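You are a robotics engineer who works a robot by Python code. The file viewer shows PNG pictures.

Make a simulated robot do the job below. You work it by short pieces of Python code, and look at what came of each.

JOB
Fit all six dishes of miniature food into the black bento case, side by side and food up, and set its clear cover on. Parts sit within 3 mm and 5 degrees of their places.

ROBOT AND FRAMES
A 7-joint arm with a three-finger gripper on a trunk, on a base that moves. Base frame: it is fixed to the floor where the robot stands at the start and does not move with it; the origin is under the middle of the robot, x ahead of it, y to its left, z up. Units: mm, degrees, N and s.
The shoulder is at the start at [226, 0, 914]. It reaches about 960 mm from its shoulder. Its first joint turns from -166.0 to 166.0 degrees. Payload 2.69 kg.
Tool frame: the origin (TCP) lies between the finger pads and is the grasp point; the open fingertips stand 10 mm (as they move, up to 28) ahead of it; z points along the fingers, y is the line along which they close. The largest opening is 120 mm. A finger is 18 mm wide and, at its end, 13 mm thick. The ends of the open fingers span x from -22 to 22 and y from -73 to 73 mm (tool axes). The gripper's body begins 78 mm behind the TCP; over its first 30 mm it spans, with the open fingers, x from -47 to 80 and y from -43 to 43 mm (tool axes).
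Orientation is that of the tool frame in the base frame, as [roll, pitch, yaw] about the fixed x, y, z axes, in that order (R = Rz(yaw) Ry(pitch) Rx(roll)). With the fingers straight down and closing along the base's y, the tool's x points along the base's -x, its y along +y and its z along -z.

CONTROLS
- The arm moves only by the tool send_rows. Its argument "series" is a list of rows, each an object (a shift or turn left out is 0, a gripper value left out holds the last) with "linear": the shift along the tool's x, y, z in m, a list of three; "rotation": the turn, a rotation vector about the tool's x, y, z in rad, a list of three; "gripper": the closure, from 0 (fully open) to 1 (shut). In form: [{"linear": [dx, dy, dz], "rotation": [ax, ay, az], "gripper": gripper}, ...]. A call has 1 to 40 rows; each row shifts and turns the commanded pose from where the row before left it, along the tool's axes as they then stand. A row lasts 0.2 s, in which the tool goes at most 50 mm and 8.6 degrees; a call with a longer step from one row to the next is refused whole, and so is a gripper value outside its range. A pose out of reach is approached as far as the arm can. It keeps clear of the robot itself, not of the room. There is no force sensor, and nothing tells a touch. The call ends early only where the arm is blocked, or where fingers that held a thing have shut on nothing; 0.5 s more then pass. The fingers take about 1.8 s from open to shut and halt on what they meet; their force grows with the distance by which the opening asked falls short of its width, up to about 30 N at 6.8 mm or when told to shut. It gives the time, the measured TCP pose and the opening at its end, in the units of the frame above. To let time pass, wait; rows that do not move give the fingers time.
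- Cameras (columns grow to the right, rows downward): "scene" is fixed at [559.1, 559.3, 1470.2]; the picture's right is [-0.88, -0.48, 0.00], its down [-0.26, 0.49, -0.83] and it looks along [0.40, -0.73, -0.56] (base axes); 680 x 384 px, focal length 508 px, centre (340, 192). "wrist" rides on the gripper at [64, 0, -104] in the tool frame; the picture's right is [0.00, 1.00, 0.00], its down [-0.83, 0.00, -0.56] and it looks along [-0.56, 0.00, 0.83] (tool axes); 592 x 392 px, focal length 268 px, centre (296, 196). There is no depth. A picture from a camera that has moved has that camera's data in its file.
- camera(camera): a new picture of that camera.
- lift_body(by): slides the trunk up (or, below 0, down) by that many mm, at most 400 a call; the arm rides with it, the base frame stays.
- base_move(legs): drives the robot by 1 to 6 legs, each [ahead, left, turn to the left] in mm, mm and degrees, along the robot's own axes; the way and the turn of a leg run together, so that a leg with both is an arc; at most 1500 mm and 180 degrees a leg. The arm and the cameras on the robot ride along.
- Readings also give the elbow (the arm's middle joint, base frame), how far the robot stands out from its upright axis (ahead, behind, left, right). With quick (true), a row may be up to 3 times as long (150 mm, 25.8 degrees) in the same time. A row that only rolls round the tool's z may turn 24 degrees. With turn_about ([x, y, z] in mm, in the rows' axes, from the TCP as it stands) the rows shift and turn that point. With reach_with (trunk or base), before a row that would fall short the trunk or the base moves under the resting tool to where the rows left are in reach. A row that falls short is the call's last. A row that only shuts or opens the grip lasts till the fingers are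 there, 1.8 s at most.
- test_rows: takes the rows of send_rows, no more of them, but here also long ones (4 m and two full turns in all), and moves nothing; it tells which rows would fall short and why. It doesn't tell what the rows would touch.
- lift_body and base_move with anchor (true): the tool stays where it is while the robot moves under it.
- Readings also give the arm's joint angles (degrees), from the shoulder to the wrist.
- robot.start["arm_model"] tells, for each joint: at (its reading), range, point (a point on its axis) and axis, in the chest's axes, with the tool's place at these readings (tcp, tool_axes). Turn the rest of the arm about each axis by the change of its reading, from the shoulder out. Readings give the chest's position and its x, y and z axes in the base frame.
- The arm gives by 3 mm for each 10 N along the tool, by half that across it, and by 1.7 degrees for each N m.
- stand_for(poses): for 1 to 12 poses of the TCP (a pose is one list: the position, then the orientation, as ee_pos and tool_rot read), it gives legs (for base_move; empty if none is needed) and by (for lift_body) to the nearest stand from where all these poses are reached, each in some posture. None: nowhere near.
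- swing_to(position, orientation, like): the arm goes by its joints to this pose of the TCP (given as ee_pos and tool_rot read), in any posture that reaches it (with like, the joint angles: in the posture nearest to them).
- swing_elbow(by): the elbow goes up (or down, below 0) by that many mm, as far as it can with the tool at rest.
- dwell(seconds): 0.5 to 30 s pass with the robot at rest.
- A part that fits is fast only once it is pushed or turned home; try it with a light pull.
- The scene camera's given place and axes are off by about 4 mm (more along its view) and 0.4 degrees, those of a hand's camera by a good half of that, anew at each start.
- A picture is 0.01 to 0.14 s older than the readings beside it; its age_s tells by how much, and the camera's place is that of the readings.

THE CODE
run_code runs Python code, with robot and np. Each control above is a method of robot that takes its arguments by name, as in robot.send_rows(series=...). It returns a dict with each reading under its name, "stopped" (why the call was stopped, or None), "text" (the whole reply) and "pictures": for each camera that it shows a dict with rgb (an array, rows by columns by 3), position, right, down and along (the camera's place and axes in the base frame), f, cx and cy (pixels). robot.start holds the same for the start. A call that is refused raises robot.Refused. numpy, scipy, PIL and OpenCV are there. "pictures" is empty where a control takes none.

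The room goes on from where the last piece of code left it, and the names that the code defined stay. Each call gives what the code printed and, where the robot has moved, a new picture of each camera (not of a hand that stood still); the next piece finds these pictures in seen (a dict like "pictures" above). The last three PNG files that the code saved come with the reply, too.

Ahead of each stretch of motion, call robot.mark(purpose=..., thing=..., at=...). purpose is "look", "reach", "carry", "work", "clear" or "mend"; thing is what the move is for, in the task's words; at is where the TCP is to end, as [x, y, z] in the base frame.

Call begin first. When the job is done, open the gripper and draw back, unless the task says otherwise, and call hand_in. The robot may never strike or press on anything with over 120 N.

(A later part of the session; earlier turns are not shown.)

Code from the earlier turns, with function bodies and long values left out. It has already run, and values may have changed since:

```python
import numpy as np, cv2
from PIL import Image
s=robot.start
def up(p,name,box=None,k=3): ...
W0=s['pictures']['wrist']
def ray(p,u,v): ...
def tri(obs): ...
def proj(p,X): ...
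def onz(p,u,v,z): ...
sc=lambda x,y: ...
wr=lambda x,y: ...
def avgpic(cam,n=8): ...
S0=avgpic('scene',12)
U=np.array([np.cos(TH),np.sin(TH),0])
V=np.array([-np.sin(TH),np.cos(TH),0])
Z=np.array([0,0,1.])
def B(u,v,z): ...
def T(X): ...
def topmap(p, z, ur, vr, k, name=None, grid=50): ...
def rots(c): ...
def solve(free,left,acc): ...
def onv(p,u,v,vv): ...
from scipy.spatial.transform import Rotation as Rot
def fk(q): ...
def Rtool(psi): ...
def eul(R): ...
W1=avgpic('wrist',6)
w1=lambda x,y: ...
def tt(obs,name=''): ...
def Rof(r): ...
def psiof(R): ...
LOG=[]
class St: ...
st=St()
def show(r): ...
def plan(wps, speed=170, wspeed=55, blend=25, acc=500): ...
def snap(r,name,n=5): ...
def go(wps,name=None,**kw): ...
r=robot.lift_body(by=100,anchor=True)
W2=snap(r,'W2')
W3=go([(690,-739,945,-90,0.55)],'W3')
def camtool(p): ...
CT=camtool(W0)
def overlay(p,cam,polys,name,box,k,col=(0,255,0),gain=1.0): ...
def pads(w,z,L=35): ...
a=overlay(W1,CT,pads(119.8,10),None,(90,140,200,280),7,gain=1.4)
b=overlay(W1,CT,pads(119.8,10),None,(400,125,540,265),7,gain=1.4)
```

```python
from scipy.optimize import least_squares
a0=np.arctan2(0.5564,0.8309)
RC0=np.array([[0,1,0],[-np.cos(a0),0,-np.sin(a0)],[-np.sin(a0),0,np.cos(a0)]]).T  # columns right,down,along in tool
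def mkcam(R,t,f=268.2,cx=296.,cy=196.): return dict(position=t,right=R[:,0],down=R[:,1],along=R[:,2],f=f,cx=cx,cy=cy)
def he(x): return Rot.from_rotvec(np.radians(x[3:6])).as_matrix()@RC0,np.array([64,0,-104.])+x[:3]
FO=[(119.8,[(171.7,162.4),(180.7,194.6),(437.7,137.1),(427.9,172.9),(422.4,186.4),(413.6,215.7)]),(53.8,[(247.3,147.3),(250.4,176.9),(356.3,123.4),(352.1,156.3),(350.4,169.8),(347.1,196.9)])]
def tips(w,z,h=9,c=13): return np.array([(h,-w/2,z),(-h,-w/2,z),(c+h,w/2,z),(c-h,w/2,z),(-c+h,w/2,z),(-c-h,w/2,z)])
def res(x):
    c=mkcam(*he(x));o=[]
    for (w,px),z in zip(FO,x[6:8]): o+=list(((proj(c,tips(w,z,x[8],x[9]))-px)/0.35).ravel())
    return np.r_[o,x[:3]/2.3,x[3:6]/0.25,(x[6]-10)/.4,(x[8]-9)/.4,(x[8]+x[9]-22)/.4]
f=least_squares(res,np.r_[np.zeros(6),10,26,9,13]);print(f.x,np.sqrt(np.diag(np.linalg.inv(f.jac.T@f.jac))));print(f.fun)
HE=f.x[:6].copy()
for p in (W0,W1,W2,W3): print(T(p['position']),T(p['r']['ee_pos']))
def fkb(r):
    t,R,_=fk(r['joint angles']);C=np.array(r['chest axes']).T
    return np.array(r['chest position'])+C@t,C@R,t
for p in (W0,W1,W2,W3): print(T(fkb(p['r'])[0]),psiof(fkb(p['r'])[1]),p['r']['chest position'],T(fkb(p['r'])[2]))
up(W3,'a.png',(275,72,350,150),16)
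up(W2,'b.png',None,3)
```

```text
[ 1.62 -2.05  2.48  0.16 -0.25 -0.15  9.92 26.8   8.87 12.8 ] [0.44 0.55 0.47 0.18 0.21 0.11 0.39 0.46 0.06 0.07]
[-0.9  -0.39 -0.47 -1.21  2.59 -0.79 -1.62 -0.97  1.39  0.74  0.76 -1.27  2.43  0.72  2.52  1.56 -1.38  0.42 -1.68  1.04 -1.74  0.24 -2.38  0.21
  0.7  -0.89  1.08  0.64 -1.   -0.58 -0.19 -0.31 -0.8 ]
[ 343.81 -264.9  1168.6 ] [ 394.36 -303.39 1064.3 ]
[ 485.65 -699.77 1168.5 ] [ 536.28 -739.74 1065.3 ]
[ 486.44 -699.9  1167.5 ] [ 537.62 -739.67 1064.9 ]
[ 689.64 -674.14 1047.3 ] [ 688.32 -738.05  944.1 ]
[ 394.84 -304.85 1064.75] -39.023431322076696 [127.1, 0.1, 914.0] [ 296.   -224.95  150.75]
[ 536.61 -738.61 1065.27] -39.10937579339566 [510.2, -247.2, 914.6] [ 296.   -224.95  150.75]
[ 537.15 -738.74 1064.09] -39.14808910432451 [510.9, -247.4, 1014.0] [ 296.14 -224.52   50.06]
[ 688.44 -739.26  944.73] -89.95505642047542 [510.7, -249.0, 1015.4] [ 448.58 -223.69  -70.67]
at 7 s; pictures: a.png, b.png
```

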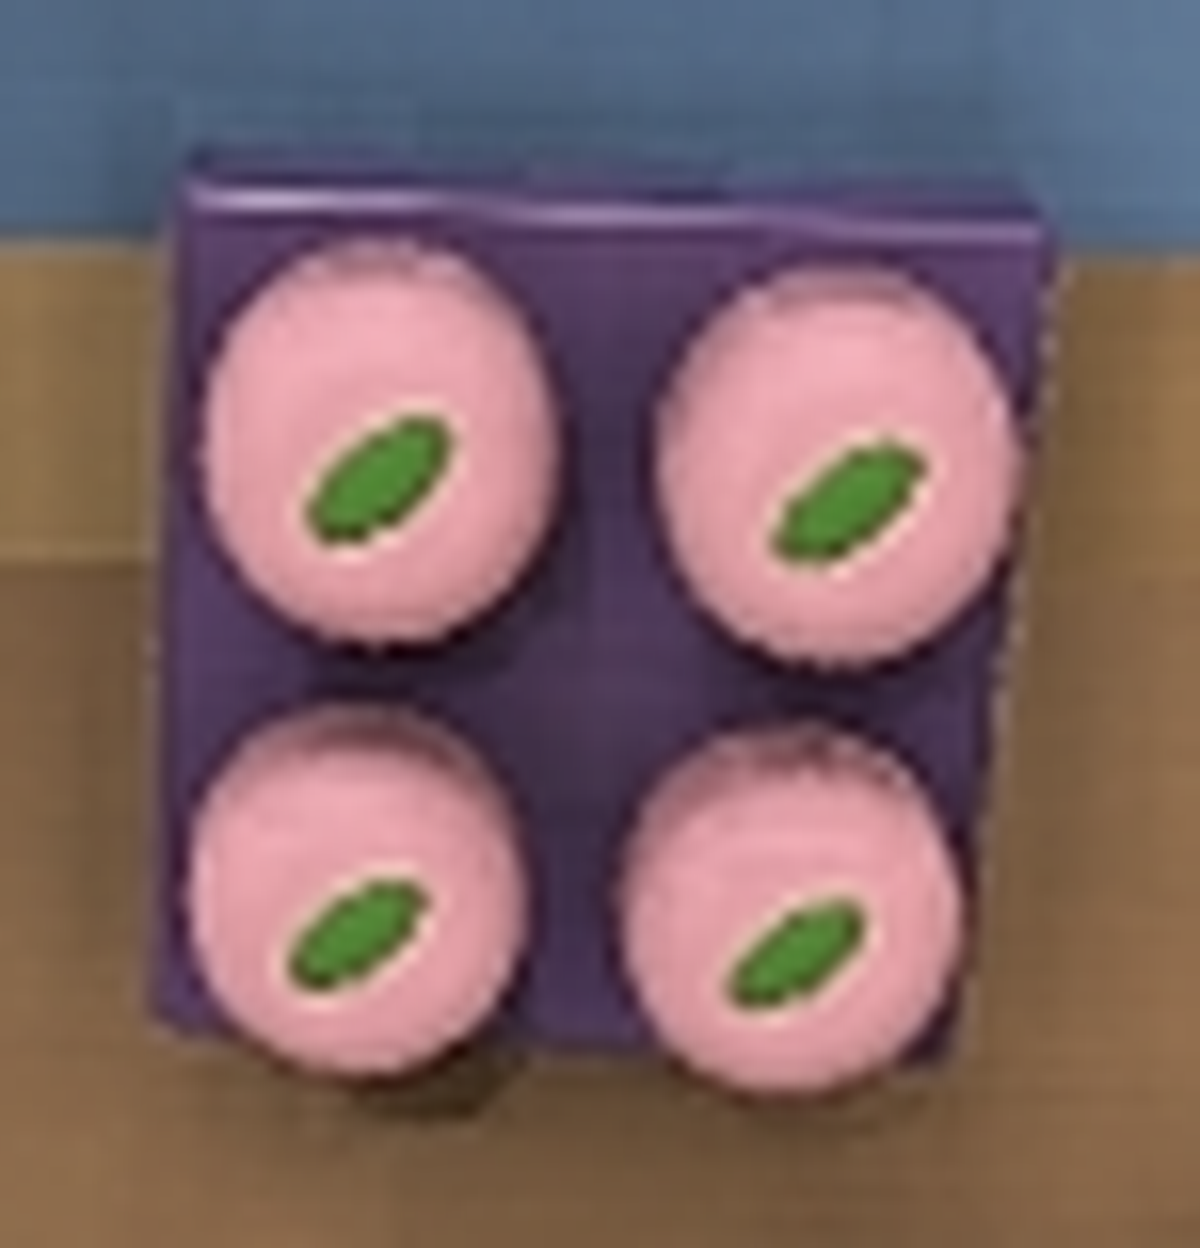

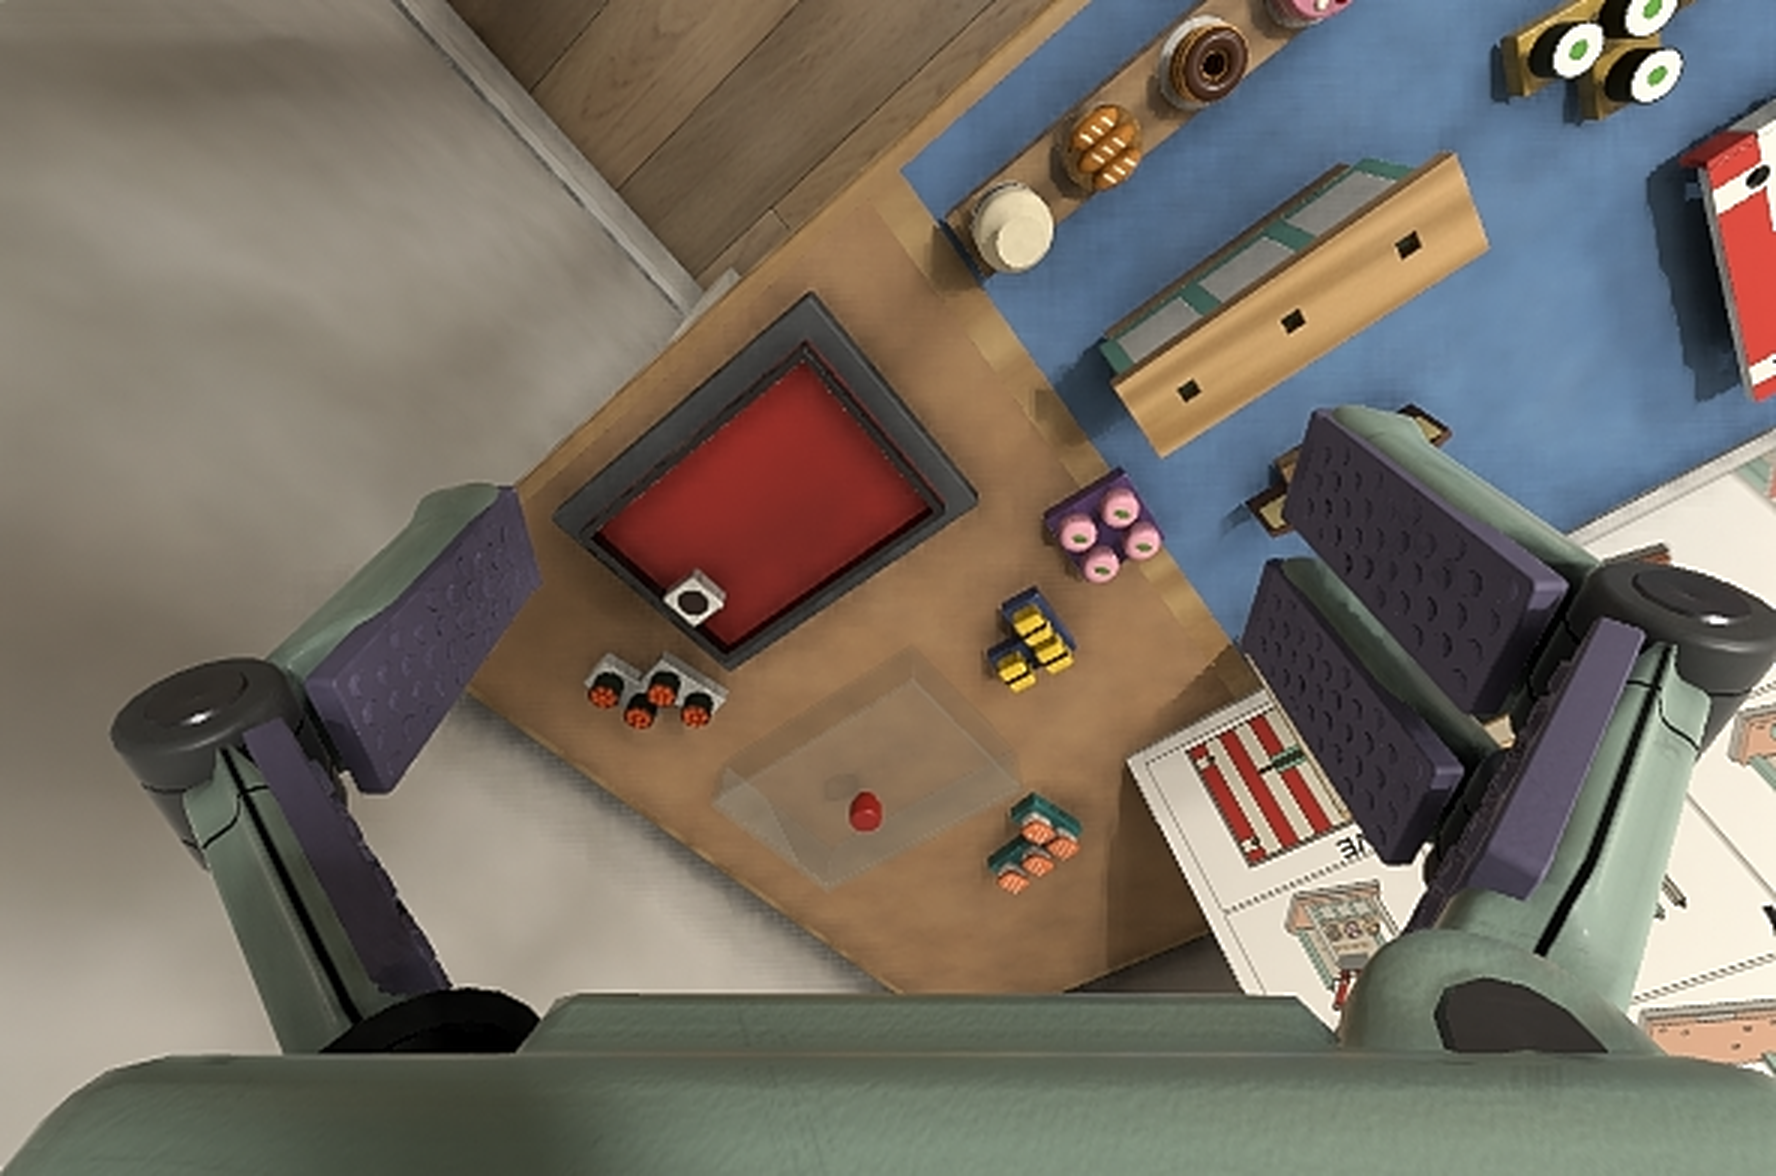

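```python
def blob(p,u,v,rad,fn):
    im=np.asarray(p['rgb']).astype(float);g=fn(im)
    for it in range(4):
        yy,xx=np.mgrid[:g.shape[0],:g.shape[1]];m=(xx+.5-u)**2+(yy+.5-v)**2<=rad**2
        vals=g[m];lo,hi=np.percentile(vals,25),np.percentile(vals,95)
        w=np.clip((g-lo)/(hi-lo),.25,.75)-.25;w*=m
        u=((xx+.5)*w).sum()/w.sum();v=((yy+.5)*w).sum()/w.sum()
    return u,v
green=lambda im:im[...,1]-im[...,0]
dark=lambda im:-im.sum(-1)
redf=lambda im:im[...,0]-im[...,1]
def toolprior(p):
    r=p['r'];R1=Rof(r);t1=np.array(r['ee_pos'])
    Rc=np.stack([p['right'],p['down'],p['along']],1);R2=Rot.from_matrix(Rc@RC0.T).as_matrix()
    t3,R3,_=fkb(r)
    R=Rot.from_matrix([R1,R2,R3]).mean().as_matrix()
    t2=p['position']-R@np.array([64,0,-104.])
    return R,(t1+t2+t3)/3
PICS={'W0':W0,'W1':W1,'W3':W3}
OBS=[]
def ob(pic,name,u,v,sig=.5): OBS.append((pic,name,u,v,sig))
for n,a,b,c in [('O1',(1121,511),(896,306),(667,493)),('O2',(1078,537),(892,391),(662,458)),('O3',(1143,546),(984,310),(614,496)),('O4',(1101,569),(974,395),(608,462))]:
    ob('W1',n,*blob(W1,a[0]/3,a[1]/3,3.8,dark),.15);ob('W3',n,*blob(W3,b[0]/3,b[1]/3,7,dark),.15)
for n,a,b,c in [('h1',(1189,390),(585,82),(823,462)),('c1',(1113,384),(510,211),(861,426)),('c2',(1163,457),(703,214),(768,437)),('cap',(1020,241),(197,197),(1012,420)),
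  ('S1',(604,694),(715,940),(742,144)),('S2',(639,715),(765,937),(699,150)),('S3',(662,692),(754,908),(711,171)),('S4',(696,713),(805,904),(667,178)),('knob',(866,817),(1064,902),(466,192)),('brd',(1126,758),(1381,556),None),('V1',(1034,629),(997,541),(571,399)),('L1',(1038,831),(1416,733),(256,324))]:
    ob('W1',n,a[0]/3,a[1]/3);ob('W3',n,b[0]/3,b[1]/3)
    if c: ob('S',n,*sc(*c)[1:])
ob('W1','soy',175+505/9,85+1042/9,.3);ob('W3','soy',649/3,820/3,.4);ob('S','soy',290+702/14,145+404/14,.3)
for n,a,b,c in [('T1',(858,816),(1576,50),(925,835)),('T4',(909,825),(1655,76),(866,888))]:
    ob('W0',n,*blob(W0,a[0]/3,a[1]/3,2.5,green),.3);ob('W1',n,*blob(W1,b[0]/3,b[1]/3,6,green),.2);ob('S',n,*blob(S0,*sc(*c)[1:],2.8,green),.25)
for n,a,b,c in [('h3',(759,932),(1407,245),(865,595)),('h2',(712,957),(1293,321),(843,527)),('aw',(995,857),(1754,177),(701,967)),('mat',(513,832),(902,173),(1080,494))]:
    ob('W0',n,a[0]/3,a[1]/3);ob('W1',n,b[0]/3,b[1]/3);ob('S',n,*sc(*c)[1:])
ob('W0','h1',667/3,980/3);ob('W0','cap',545/3,922/3)
def dpose(R,t,x): return Rot.from_rotvec(np.radians(x[3:6])).as_matrix()@R,t+x[:3]
def wcam(Rt,tt_,HE):
    Rc,tc=he(HE);return mkcam(Rt@Rc,tt_+Rt@tc)
RS0=np.stack([S0['right'],S0['down'],S0['along']],1)
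def BA(usef=1.0):
    names=sorted({o[1] for o in OBS});pn=list(PICS);pri={k:toolprior(PICS[k]) for k in pn}
    X0=[tri([((S0 if o[0]=='S' else PICS[o[0]]),o[2],o[3]) for o in OBS if o[1]==n])[0] for n in names]
    def unpack(x):
        cams={k:wcam(*dpose(*pri[k],x[16+6*i:22+6*i]),x[:6]) for i,k in enumerate(pn)}
        cams['S']=mkcam(*dpose(RS0,S0['position'],x[10:16]),507.5,340.,192.)
        return cams,dict(zip(names,x[16+6*len(pn):].reshape(-1,3)))
    def rs(x):
        cams,P=unpack(x);rf=res(x);rf[:24]*=0.6*usef
        o=[rf,x[10:13]/4,x[13:16]/.4]
        for i in range(len(pn)): o+=[x[16+6*i:19+6*i]/.45,x[19+6*i:22+6*i]/.06]
        for k,n,u,v,sg in OBS: o.append((proj(cams[k],P[n])-[u,v])/sg)
        return np.concatenate(o)
    f=least_squares(rs,np.r_[np.zeros(6),10,26,9,13,np.zeros(6+6*len(pn)),np.ravel(X0)],loss='soft_l1',f_scale=1.5)
    sd=np.sqrt(np.diag(np.linalg.pinv(f.jac.T@f.jac)))
    print('HE',f.x[:10],sd[:10],'S',f.x[10:16],'cost',f.cost,len(f.fun)-len(f.x));print(f.x[16:16+6*len(pn)].reshape(-1,6))
    return f,*unpack(f.x)
f,cams,P=BA(0.01)
print({n:T(P[n]) for n in ('O1','soy','mat')})
f,cams,P=BA()
for n in P: print(n,T(P[n]))
```

```text
HE [-0.04 -0.4  -0.13 -0.01  0.07 -0.03 10.   22.48  9.   13.  ] [ 1.03  1.01  2.16  0.17  0.14  0.1   0.4  26.28  0.4   0.56] S [ 1.01  0.8  -0.58 -0.02 -0.28 -0.23] cost 67.56480749171006 86
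[[-0.02 -0.05 -0.09 -0.01  0.01  0.  ]
 [ 0.01  0.06  0.16  0.02 -0.01  0.02]
 [-0.01 -0.02 -0.06 -0.    0.02 -0.02]]
{'O1': array([ 690.34, -727.33,  844.63]), 'soy': array([ 599.98, -913.24,  847.98]), 'mat': array([ 520.03, -720.11,  821.05])}
HE [ 0.84 -2.5   2.06 -0.01  0.15 -0.18  9.94 27.09  8.88 12.8 ] [0.31 0.39 0.49 0.14 0.13 0.08 0.4  0.56 0.1  0.12] S [-1.06 -0.48 -1.22 -0.01 -0.12 -0.1 ] cost 79.96274044812859 86
[[-0.11 -0.16 -0.08 -0.02  0.01 -0.02]
 [-0.2   0.69  0.16  0.06 -0.    0.03]
 [ 0.35 -0.37 -0.06 -0.01  0.01 -0.02]]
L1 [ 853.5  -855.81  856.6 ]
O1 [ 688.46 -726.78  842.13]
O2 [ 687.6  -748.82  841.5 ]
O3 [ 710.19 -727.6   842.56]
O4 [ 709.23 -749.37  842.65]
S1 [ 612.21 -997.89  839.57]
S2 [ 634.23 -994.8   839.93]
S3 [ 631.31 -973.19  840.21]
S4 [ 653.01 -969.68  840.67]
T1 [ 629.74 -518.57  840.83]
T4 [ 654.41 -499.49  840.55]
V1 [ 718.98 -794.2   841.4 ]
aw [ 712.88 -476.85  838.86]
brd [ 844.88 -808.34  825.63]
c1 [ 615.13 -699.61  880.59]
c2 [ 651.7  -699.66  881.64]
cap [ 553.59 -698.36  875.81]
h1 [ 633.89 -678.92  881.63]
h2 [ 634.2  -638.62  881.4 ]
h3 [ 634.23 -598.88  881.22]
knob [ 751.3  -930.22  867.09]
mat [ 518.12 -719.98  818.79]
soy [ 598.54 -912.93  845.44]
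at 7 s; pictures: none, as the robot has not moved
```

```python
OBS=[o for o in OBS if o[1]!='L1']
f,cams,P=BA();HE=f.x[:6].copy();SC=cams['S']
for n in P: print(n,T(P[n]),end='; ')
for k in PICS: PICS[k]['cam']=cams[k]
S0['cam']=SC
def M(u,v,a,pts):
    # local map coords (x right=-v, y=u, z) -> base
    pts=np.asarray(pts,float);c,s_=np.cos(np.radians(a)),np.sin(np.radians(a))
    x=c*pts[...,0]-s_*pts[...,1];y=s_*pts[...,0]+c*pts[...,1]
    return (u+y)[...,None]*U+(v-x)[...,None]*V+pts[...,2:3]*Z
def tm(p,z,ur,vr,k,name=None,grid=10,gain=1.):
    q=dict(p['cam']);q['rgb']=np.asarray(p['rgb'])*gain;return topmap(q,z,ur,vr,k,name,grid)
c1=W1['cam'];c3=W3['cam']
z9=lambda x,y:(c1,175+x/9,85+y/9);z14=lambda x,y:(SC,290+x/14,145+y/14);z3=lambda x,y:(c3,x/3,y/3)
print()
tt([z9(840,312),z3(399,537),z14(1190,785)],'in top nearL')
tt([z9(606,1196),z3(741,838),z14(497,395)],'in top farR')
tt([z9(610,1168),z3(737,822),z14(508,430)],'floor farR')
tt([z9(858,125),z3(350,468),z14(1310,895)],'plinth top')
tt([z9(1360,735),z3(762,473),z14(542,978)],'plinth top')
tt([z9(601,1040),z3(677,799),z14(652,446)],'soy top')
tt([z9(603,1018),z3(678,784),z14(652,492)],'soy bottom')
a=tm(W1,844,(520,660),(-950,-760),7,gain=1.5);b=tm(W3,844,(520,660),(-950,-760),7,gain=1.5)
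Image.fromarray(a).save('a.png');Image.fromarray(b).save('b.png')
```

```text
HE [ 0.53 -2.39  1.84  0.03  0.31 -0.17  9.92 27.17  8.88 12.79] [0.32 0.39 0.49 0.14 0.13 0.07 0.4  0.57 0.1  0.12] S [-0.57 -0.86 -2.96 -0.08 -0.01 -0.05] cost 22.03108137523719 83
[[-0.07 -0.13 -0.01 -0.01  0.   -0.01]
 [-0.25  0.42  0.12  0.02  0.    0.01]
 [ 0.36 -0.22 -0.07  0.01  0.01 -0.01]]
O1 [ 688.55 -726.94  840.06]; O2 [ 687.68 -749.14  839.47]; O3 [ 710.54 -727.82  840.23]; O4 [ 709.55 -749.76  840.43]; S1 [ 611.82 -999.41  837.56]; S2 [ 633.95 -996.28  837.9 ]; S3 [ 631.02 -974.55  838.25]; S4 [ 652.83 -971.03  838.7 ]; T1 [ 629.19 -518.32  840.2 ]; T4 [ 653.87 -499.24  839.89]; V1 [ 719.17 -794.71  839.59]; aw [ 712.32 -476.63  838.08]; brd [ 847.18 -809.71  822.08]; c1 [ 614.71 -699.54  879.59]; c2 [ 651.48 -699.62  880.43]; cap [ 552.99 -698.24  875.13]; h1 [ 633.56 -678.73  880.62]; h2 [ 633.84 -638.54  880.46]; h3 [ 633.84 -598.73  880.38]; knob [ 751.55 -931.19  865.41]; mat [ 517.35 -719.97  817.94]; soy [ 598.08 -913.92  843.73]; 
in top nearL [ 543.86 -792.26  841.98] 0.7
in top farR [ 631.26 -924.35  843.02] 0.1
floor farR [ 629.51 -922.86  837.11] 0.5
plinth top [ 528.48 -776.37  829.95] 0.3
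plinth top [ 648.3  -777.87  828.35] 1.2
soy top [ 608.82 -903.28  842.44] 0.8
soy bottom [ 608.31 -904.26  833.97] 0.4
at 7 s; pictures: a.png, b.png
```

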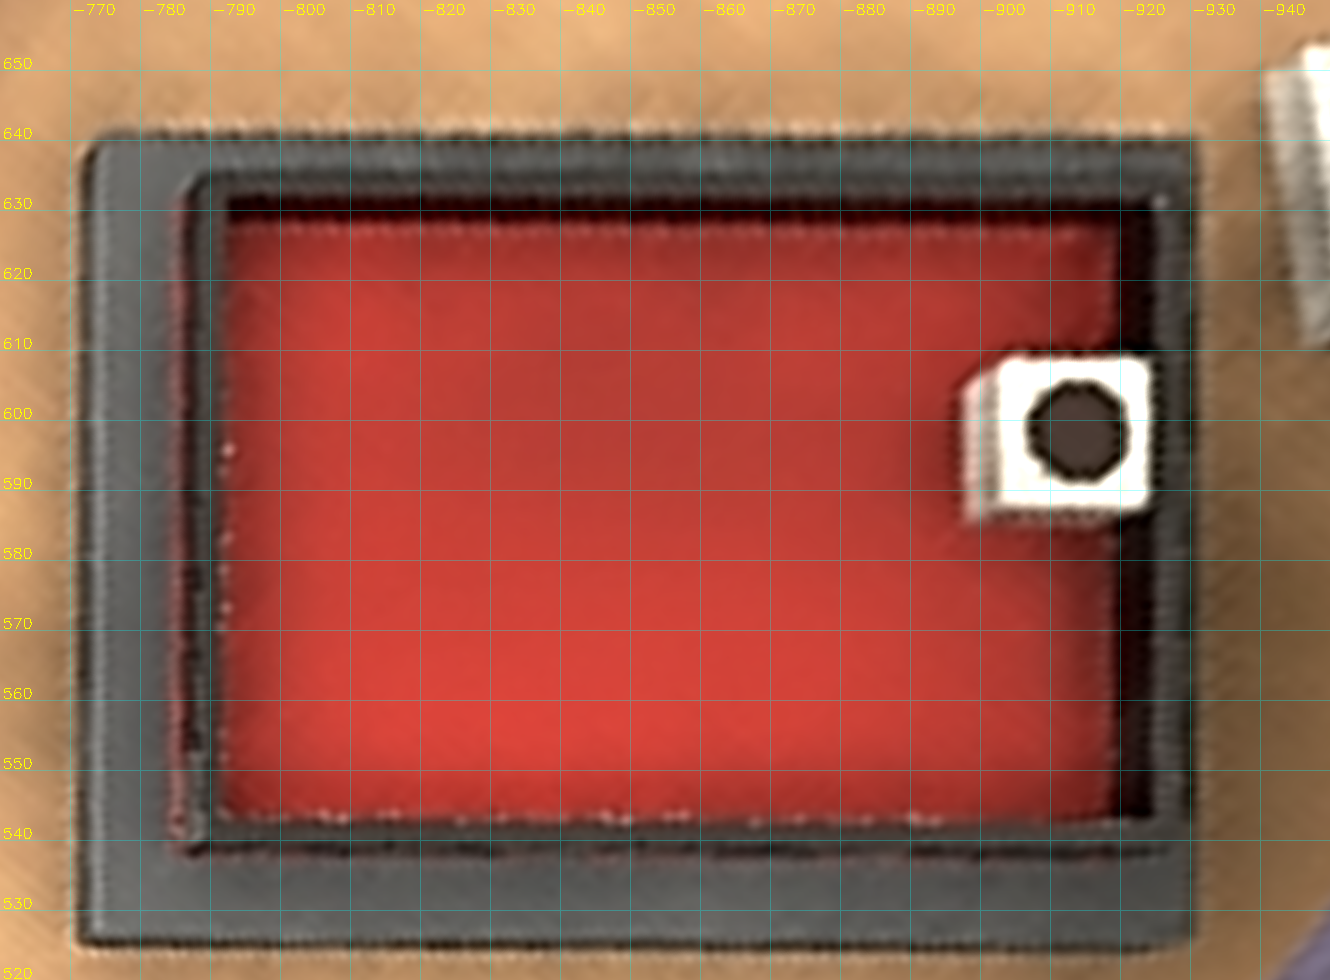

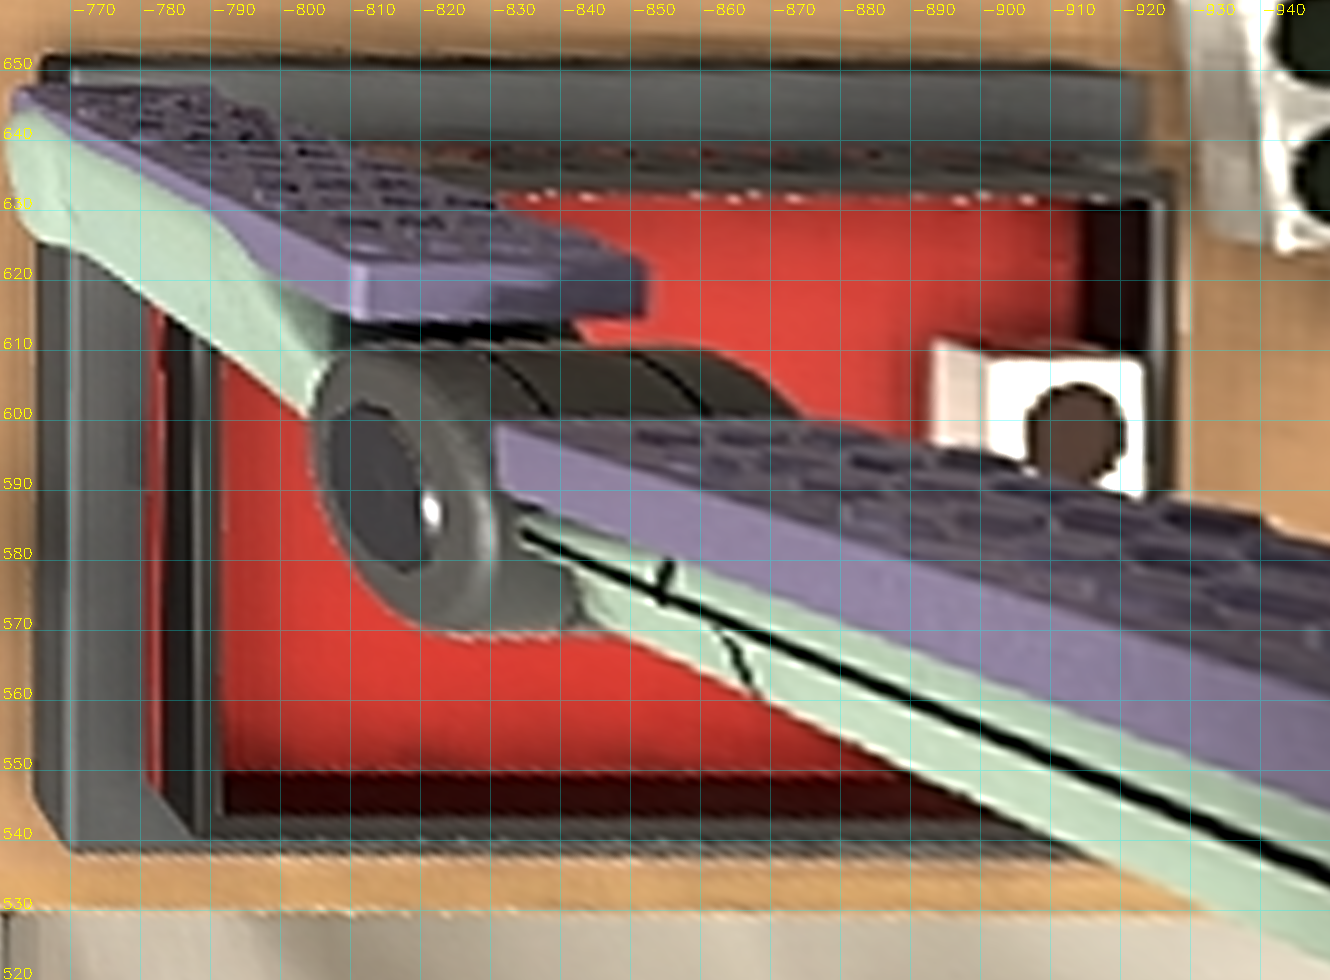

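```python
def toolof(cam):
    Rc,tc=he(HE);Rw=np.stack([cam['right'],cam['down'],cam['along']],1);Rt=Rw@Rc.T
    return Rt,cam['position']-Rt@tc
Rt,tp=toolof(W3['cam']);print(T(tp),psiof(Rt))
st.p=tp.copy()
gw=lambda w:1-w/119.7
W4=go([(699.1,-738.4,877,-92.3,gw(49))],'W4')
W4['cam']=wcam(*toolprior(W4),HE);print(T(toolprior(W4)[1]))
up(W4,'a.png',None,3)
up(W4,'b.png',(230,95,380,215),10)
```

```text
[ 688.95 -739.    944.04] -89.88188587379929
t 8.4 tcp [ 700.55 -738.05  877.6 ] psi -92.10 tilt [-0.1  0. ] w 48.0 | cmd [ 699.1 -738.4  877. ] -92.30 | stop None
   q [45.5, 106.3, -84.0, 119.1, -72.8, 87.2, -52.9] elbow [ 387.75 -915.69 1117.7 ] trunk [-591.0, 22.0]
[ 699.49 -738.47  877.06]
at 8 s; pictures: scene, wrist, a.png, b.png
```

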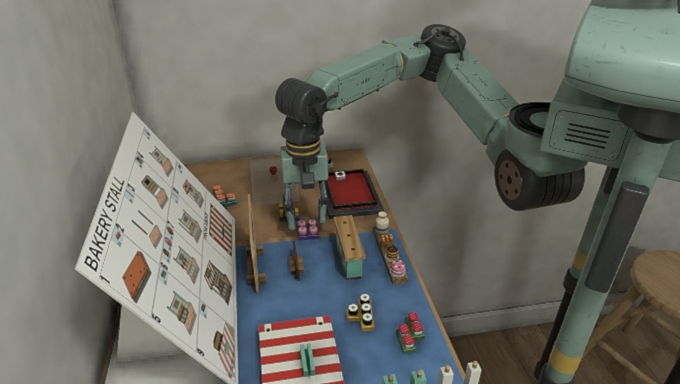

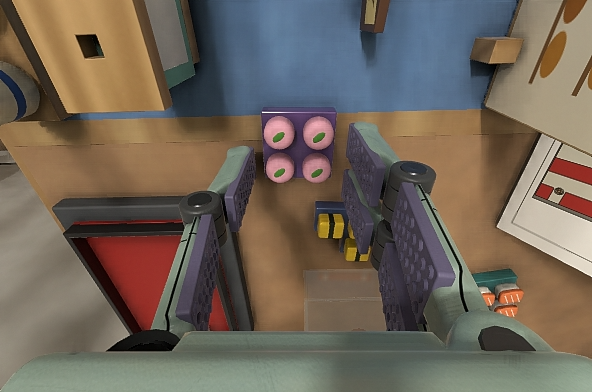

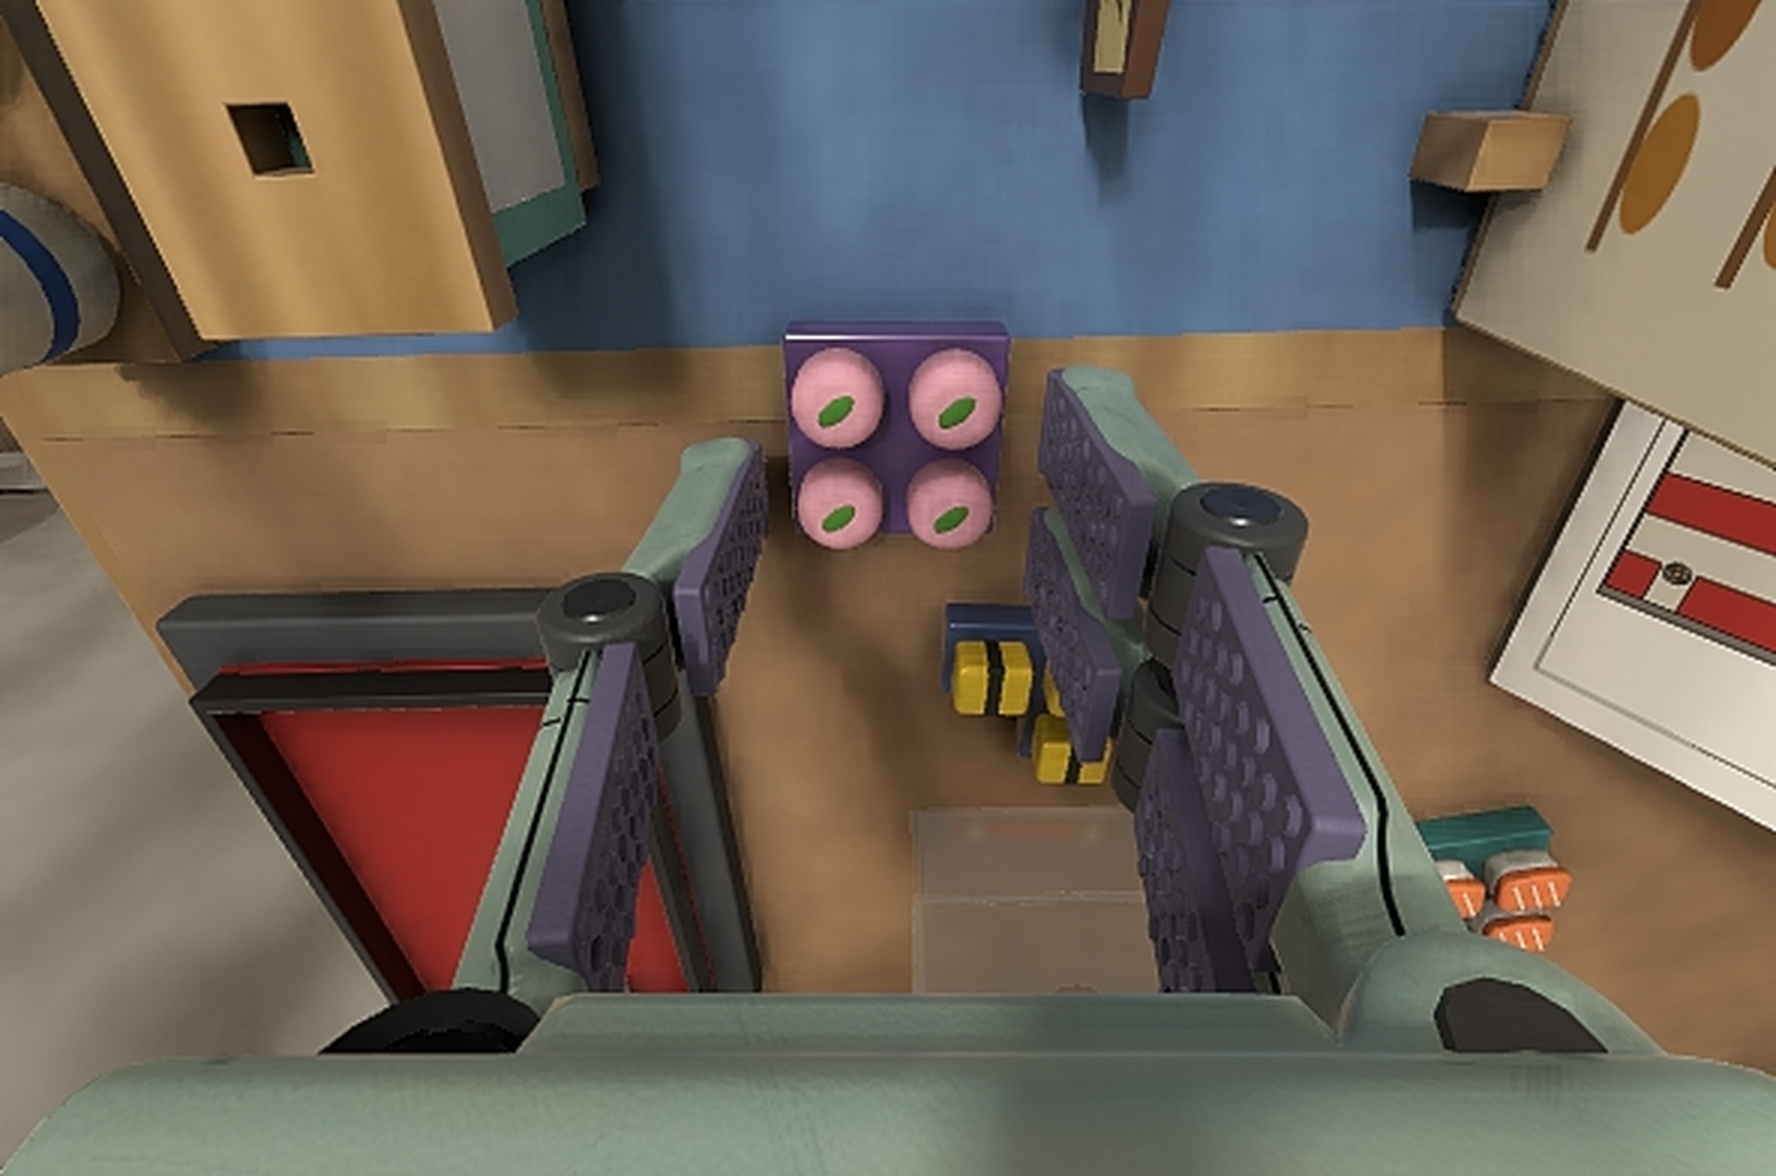

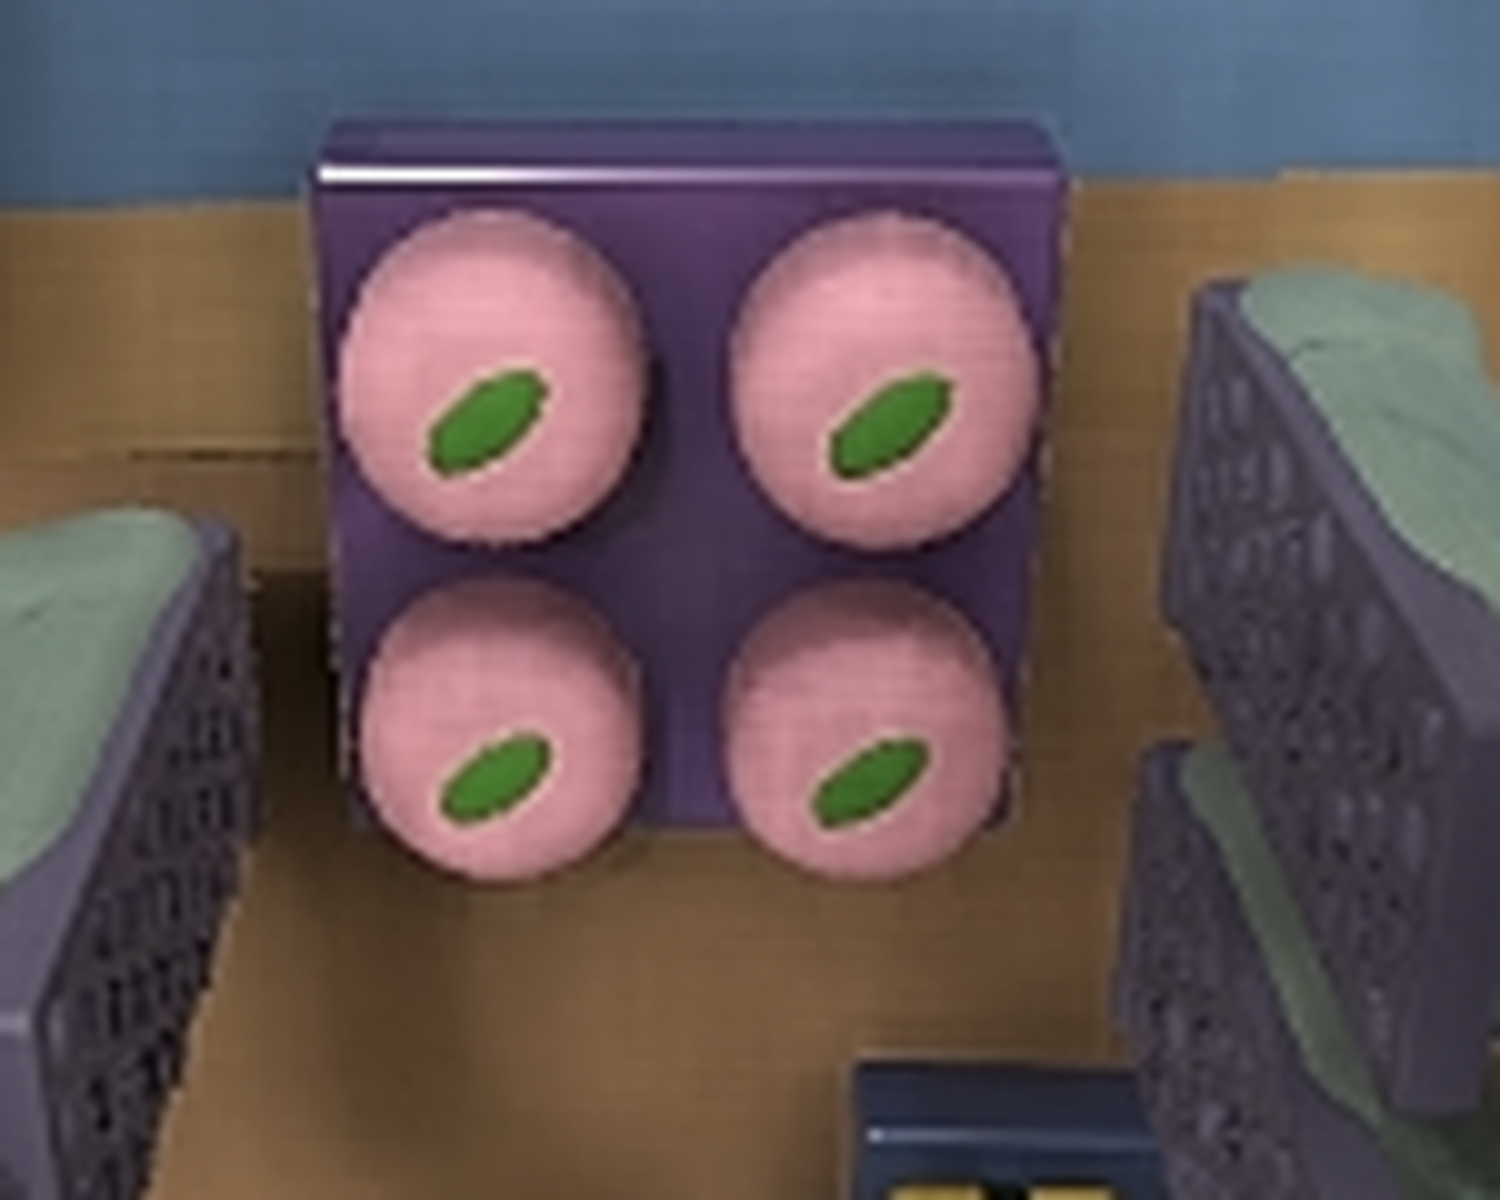

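```python
PICS['W4']=W4
for n,b in [('O1',(836,412)),('O2',(838,519)),('O3',(957,413)),('O4',(951,520))]:
    ob('W4',n,*blob(W4,b[0]/3,b[1]/3,9,dark),.15)
for n,b in [('h1',(270,139)),('c1',(201,338)),('c2',(494,332)),('brd',(1490,681)),('V1',(994,693))]: ob('W4',n,b[0]/3,b[1]/3)
for n,a,b in [('Ob1',(192,148),(335,120)),('Ob2',(1030,185),(1040,122)),('Ot1',(172,188),(307,171)),('Ot2',(1060,228),(1072,175)),('Ot4',(962,1066),(1010,832))]:
    ob('W3',n,275+a[0]/16,72+a[1]/16,.3);ob('W4',n,230+b[0]/10,95+b[1]/10,.3)
ob('W1','Ob1',300+73.5,145+10.3);ob('W1','Ot1',300+74.7,145+12.6);ob('W1','Ot2',300+88.2,145+34.2)
f,cams,P=BA();HE=f.x[:6].copy();SC=cams['S'];S0['cam']=SC
for k in PICS: PICS[k]['cam']=cams[k]
for n in P: print(n,T(P[n]),end='; ')
Rt,tp=toolof(W4['cam']);print('\ntool',T(tp),psiof(Rt))
for n in ('O1','O2','O3','O4','Ot1','Ot2','Ot4','Ob1','Ob2'): print(n,Rt.T@(P[n]-tp))
up(S0,'a.png',(270,195,330,245),20)
up(S0,'b.png',(340,285,430,360),15)
up(W0,'c.png',(270,205,335,285),16)
```

```text
HE [ 0.6  -2.28  1.87  0.06  0.28 -0.14  9.93 27.16  8.88 12.8 ] [0.27 0.35 0.48 0.13 0.1  0.07 0.4  0.56 0.1  0.12] S [-0.25 -0.93 -2.37 -0.08 -0.   -0.07] cost 28.02756955800003 112
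[[-0.05 -0.17 -0.01 -0.02  0.   -0.02]
 [-0.28  0.4   0.11  0.02  0.01  0.02]
 [ 0.28 -0.51  0.05  0.01  0.02  0.02]
 [ 0.05  0.26 -0.12 -0.   -0.02 -0.03]]
O1 [ 688.3  -727.1   840.29]; O2 [ 687.37 -749.26  839.91]; O3 [ 710.17 -727.94  840.64]; O4 [ 709.39 -749.97  840.41]; Ob1 [ 678.91 -716.51  818.63]; Ob2 [ 720.6  -718.27  817.49]; Ot1 [ 678.24 -716.75  827.74]; Ot2 [ 721.09 -718.46  827.36]; Ot4 [ 719.33 -760.21  828.65]; S1 [ 611.56 -999.3   838.04]; S2 [ 633.67 -996.2   838.37]; S3 [ 630.75 -974.47  838.71]; S4 [ 652.54 -970.97  839.15]; T1 [ 629.07 -518.68  840.38]; T4 [ 653.75 -499.63  840.04]; V1 [ 719.23 -794.97  839.88]; aw [ 712.2  -477.04  838.19]; brd [ 846.18 -809.54  823.07]; c1 [ 614.54 -699.73  880.19]; c2 [ 651.25 -699.85  881.27]; cap [ 552.86 -698.39  875.51]; h1 [ 633.34 -678.94  881.05]; h2 [ 633.64 -638.77  880.78]; h3 [ 633.67 -599.    880.66]; knob [ 751.22 -931.23  865.72]; mat [ 517.23 -720.1   818.38]; soy [ 597.86 -913.85  844.21]; 
tool [ 699.69 -738.31  876.94] -92.04868810660216
O1 [ 10.76 -11.73  36.68]
O2 [-11.42 -11.87  37.03]
O3 [10.7  10.15 36.3 ]
O4 [-11.34  10.17  36.5 ]
Ot1 [ 20.73 -22.13  49.25]
Ot2 [20.55 20.75 49.57]
Ot4 [-21.23  20.48  48.24]
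Ob1 [ 20.98 -21.45  58.36]
Ob2 [20.72 20.27 59.43]
at 8 s; pictures: a.png, b.png, c.png
```

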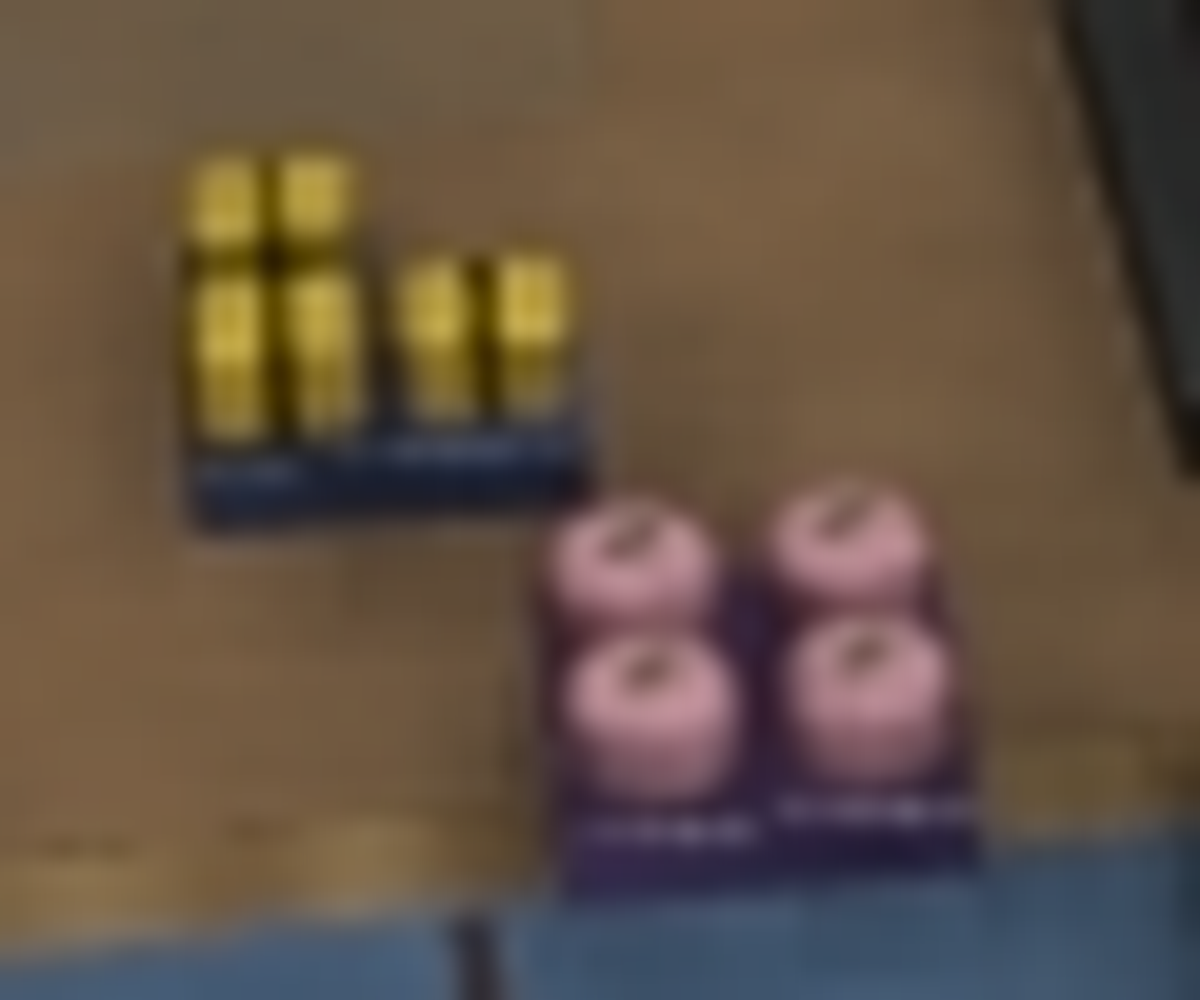

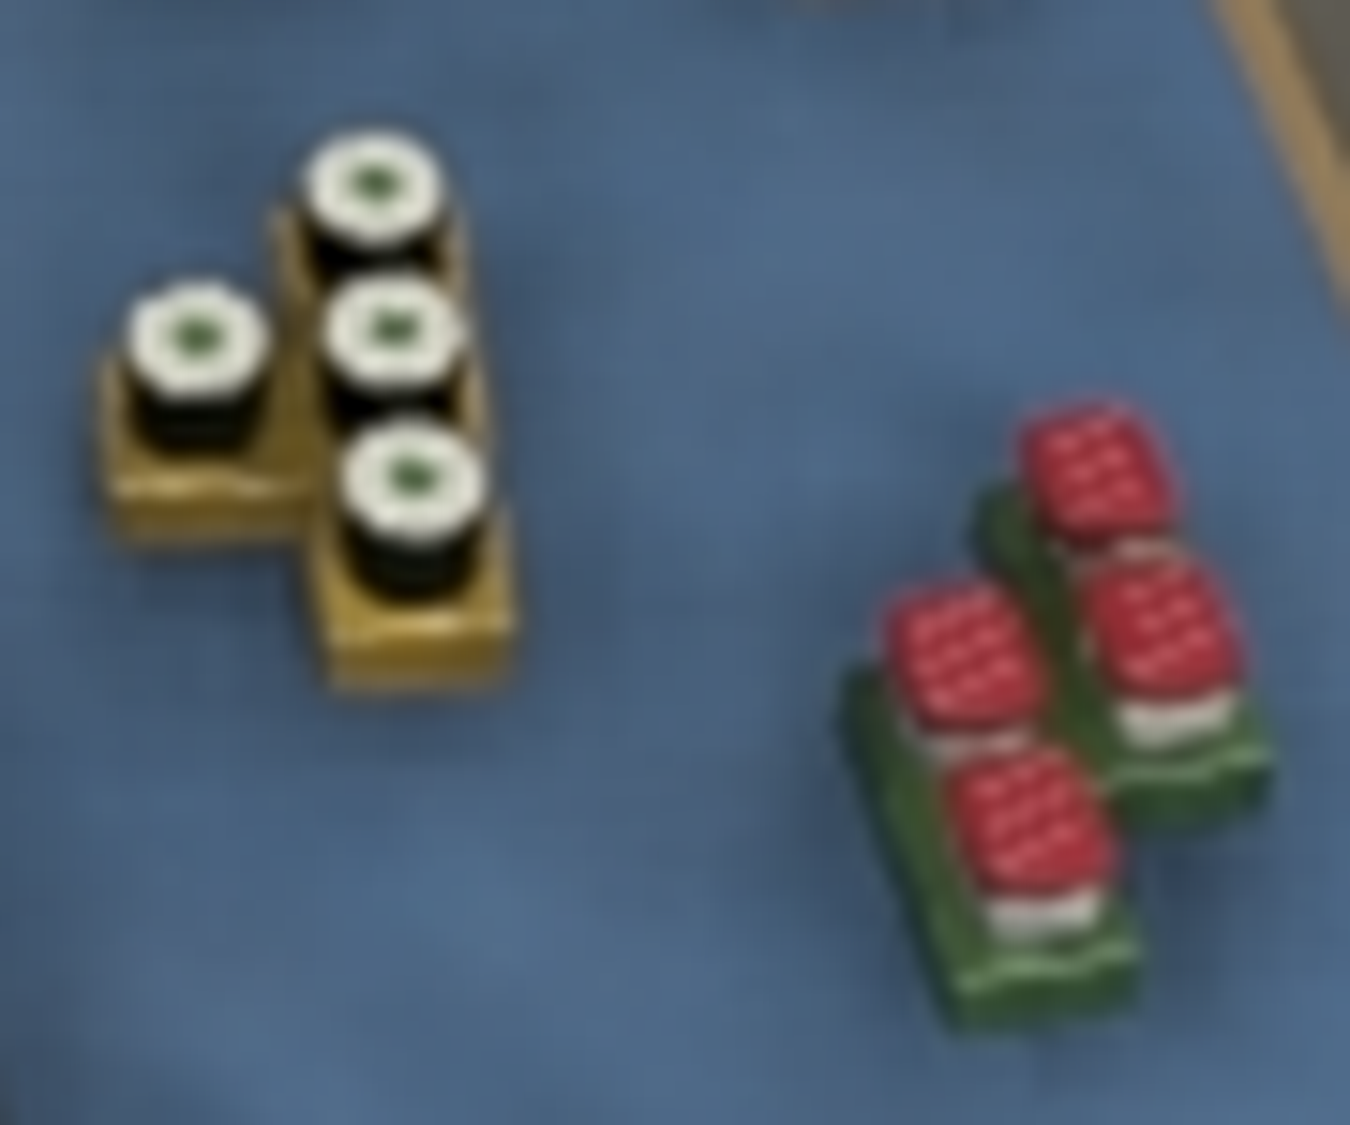

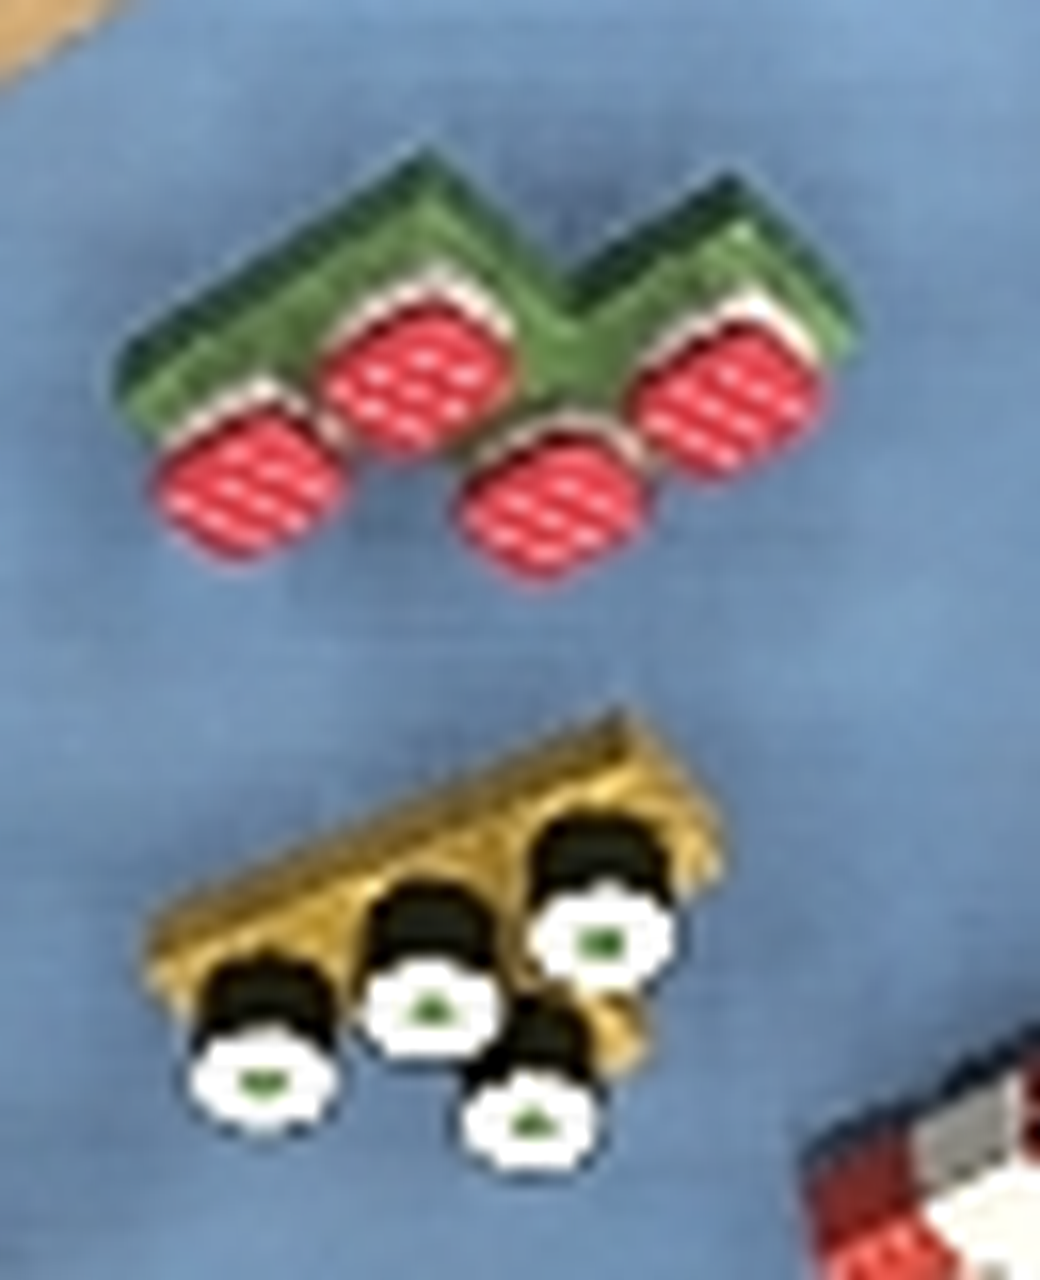

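```python
def grip(w,name=None,n=1):
    r=robot.send_rows(series=[{'gripper':float(gw(w))}]*n);st.g=gw(w);st.r=r;show(r)
    p=snap(r,name);p['cam']=wcam(*toolprior(p),HE);return p
_go=go
def go(wps,name=None,**kw):
    p=_go(wps,name,**kw);R,t=toolprior(p);p['cam']=wcam(R,t,HE);print('   est',T(t),'%.2f'%psiof(R));return p
W5=go([(698.3,-738.7,859,-92.4)],'W5',speed=60)
W6=grip(34,'W6')
up(W5,'a.png',(220,100,390,230),8)
up(W6,'b.png',(220,100,390,230),8)
```

```text
t 9.4 tcp [ 699.39 -738.53  860.3 ] psi -92.10 tilt [-0.1  0. ] w 48.0 | cmd [ 698.3 -738.7  859. ] -92.40 | stop None
   q [45.5, 105.2, -85.9, 120.0, -74.7, 85.9, -52.5] elbow [ 386.52 -917.52 1110.  ] trunk [-591.0, 22.0]
   est [ 698.39 -738.69  859.97] -91.98
t 10.5 tcp [ 699.39 -738.53  860.3 ] psi -92.40 tilt [-0.1  0.1] w 38.6 | cmd [ 698.3 -738.7  859. ] -92.40 | stop None
   q [45.5, 105.2, -85.9, 120.0, -74.7, 85.9, -52.2] elbow [ 386.52 -917.52 1110.  ] trunk [-591.0, 22.0]
at 11 s; pictures: scene, wrist, a.png, b.png
```

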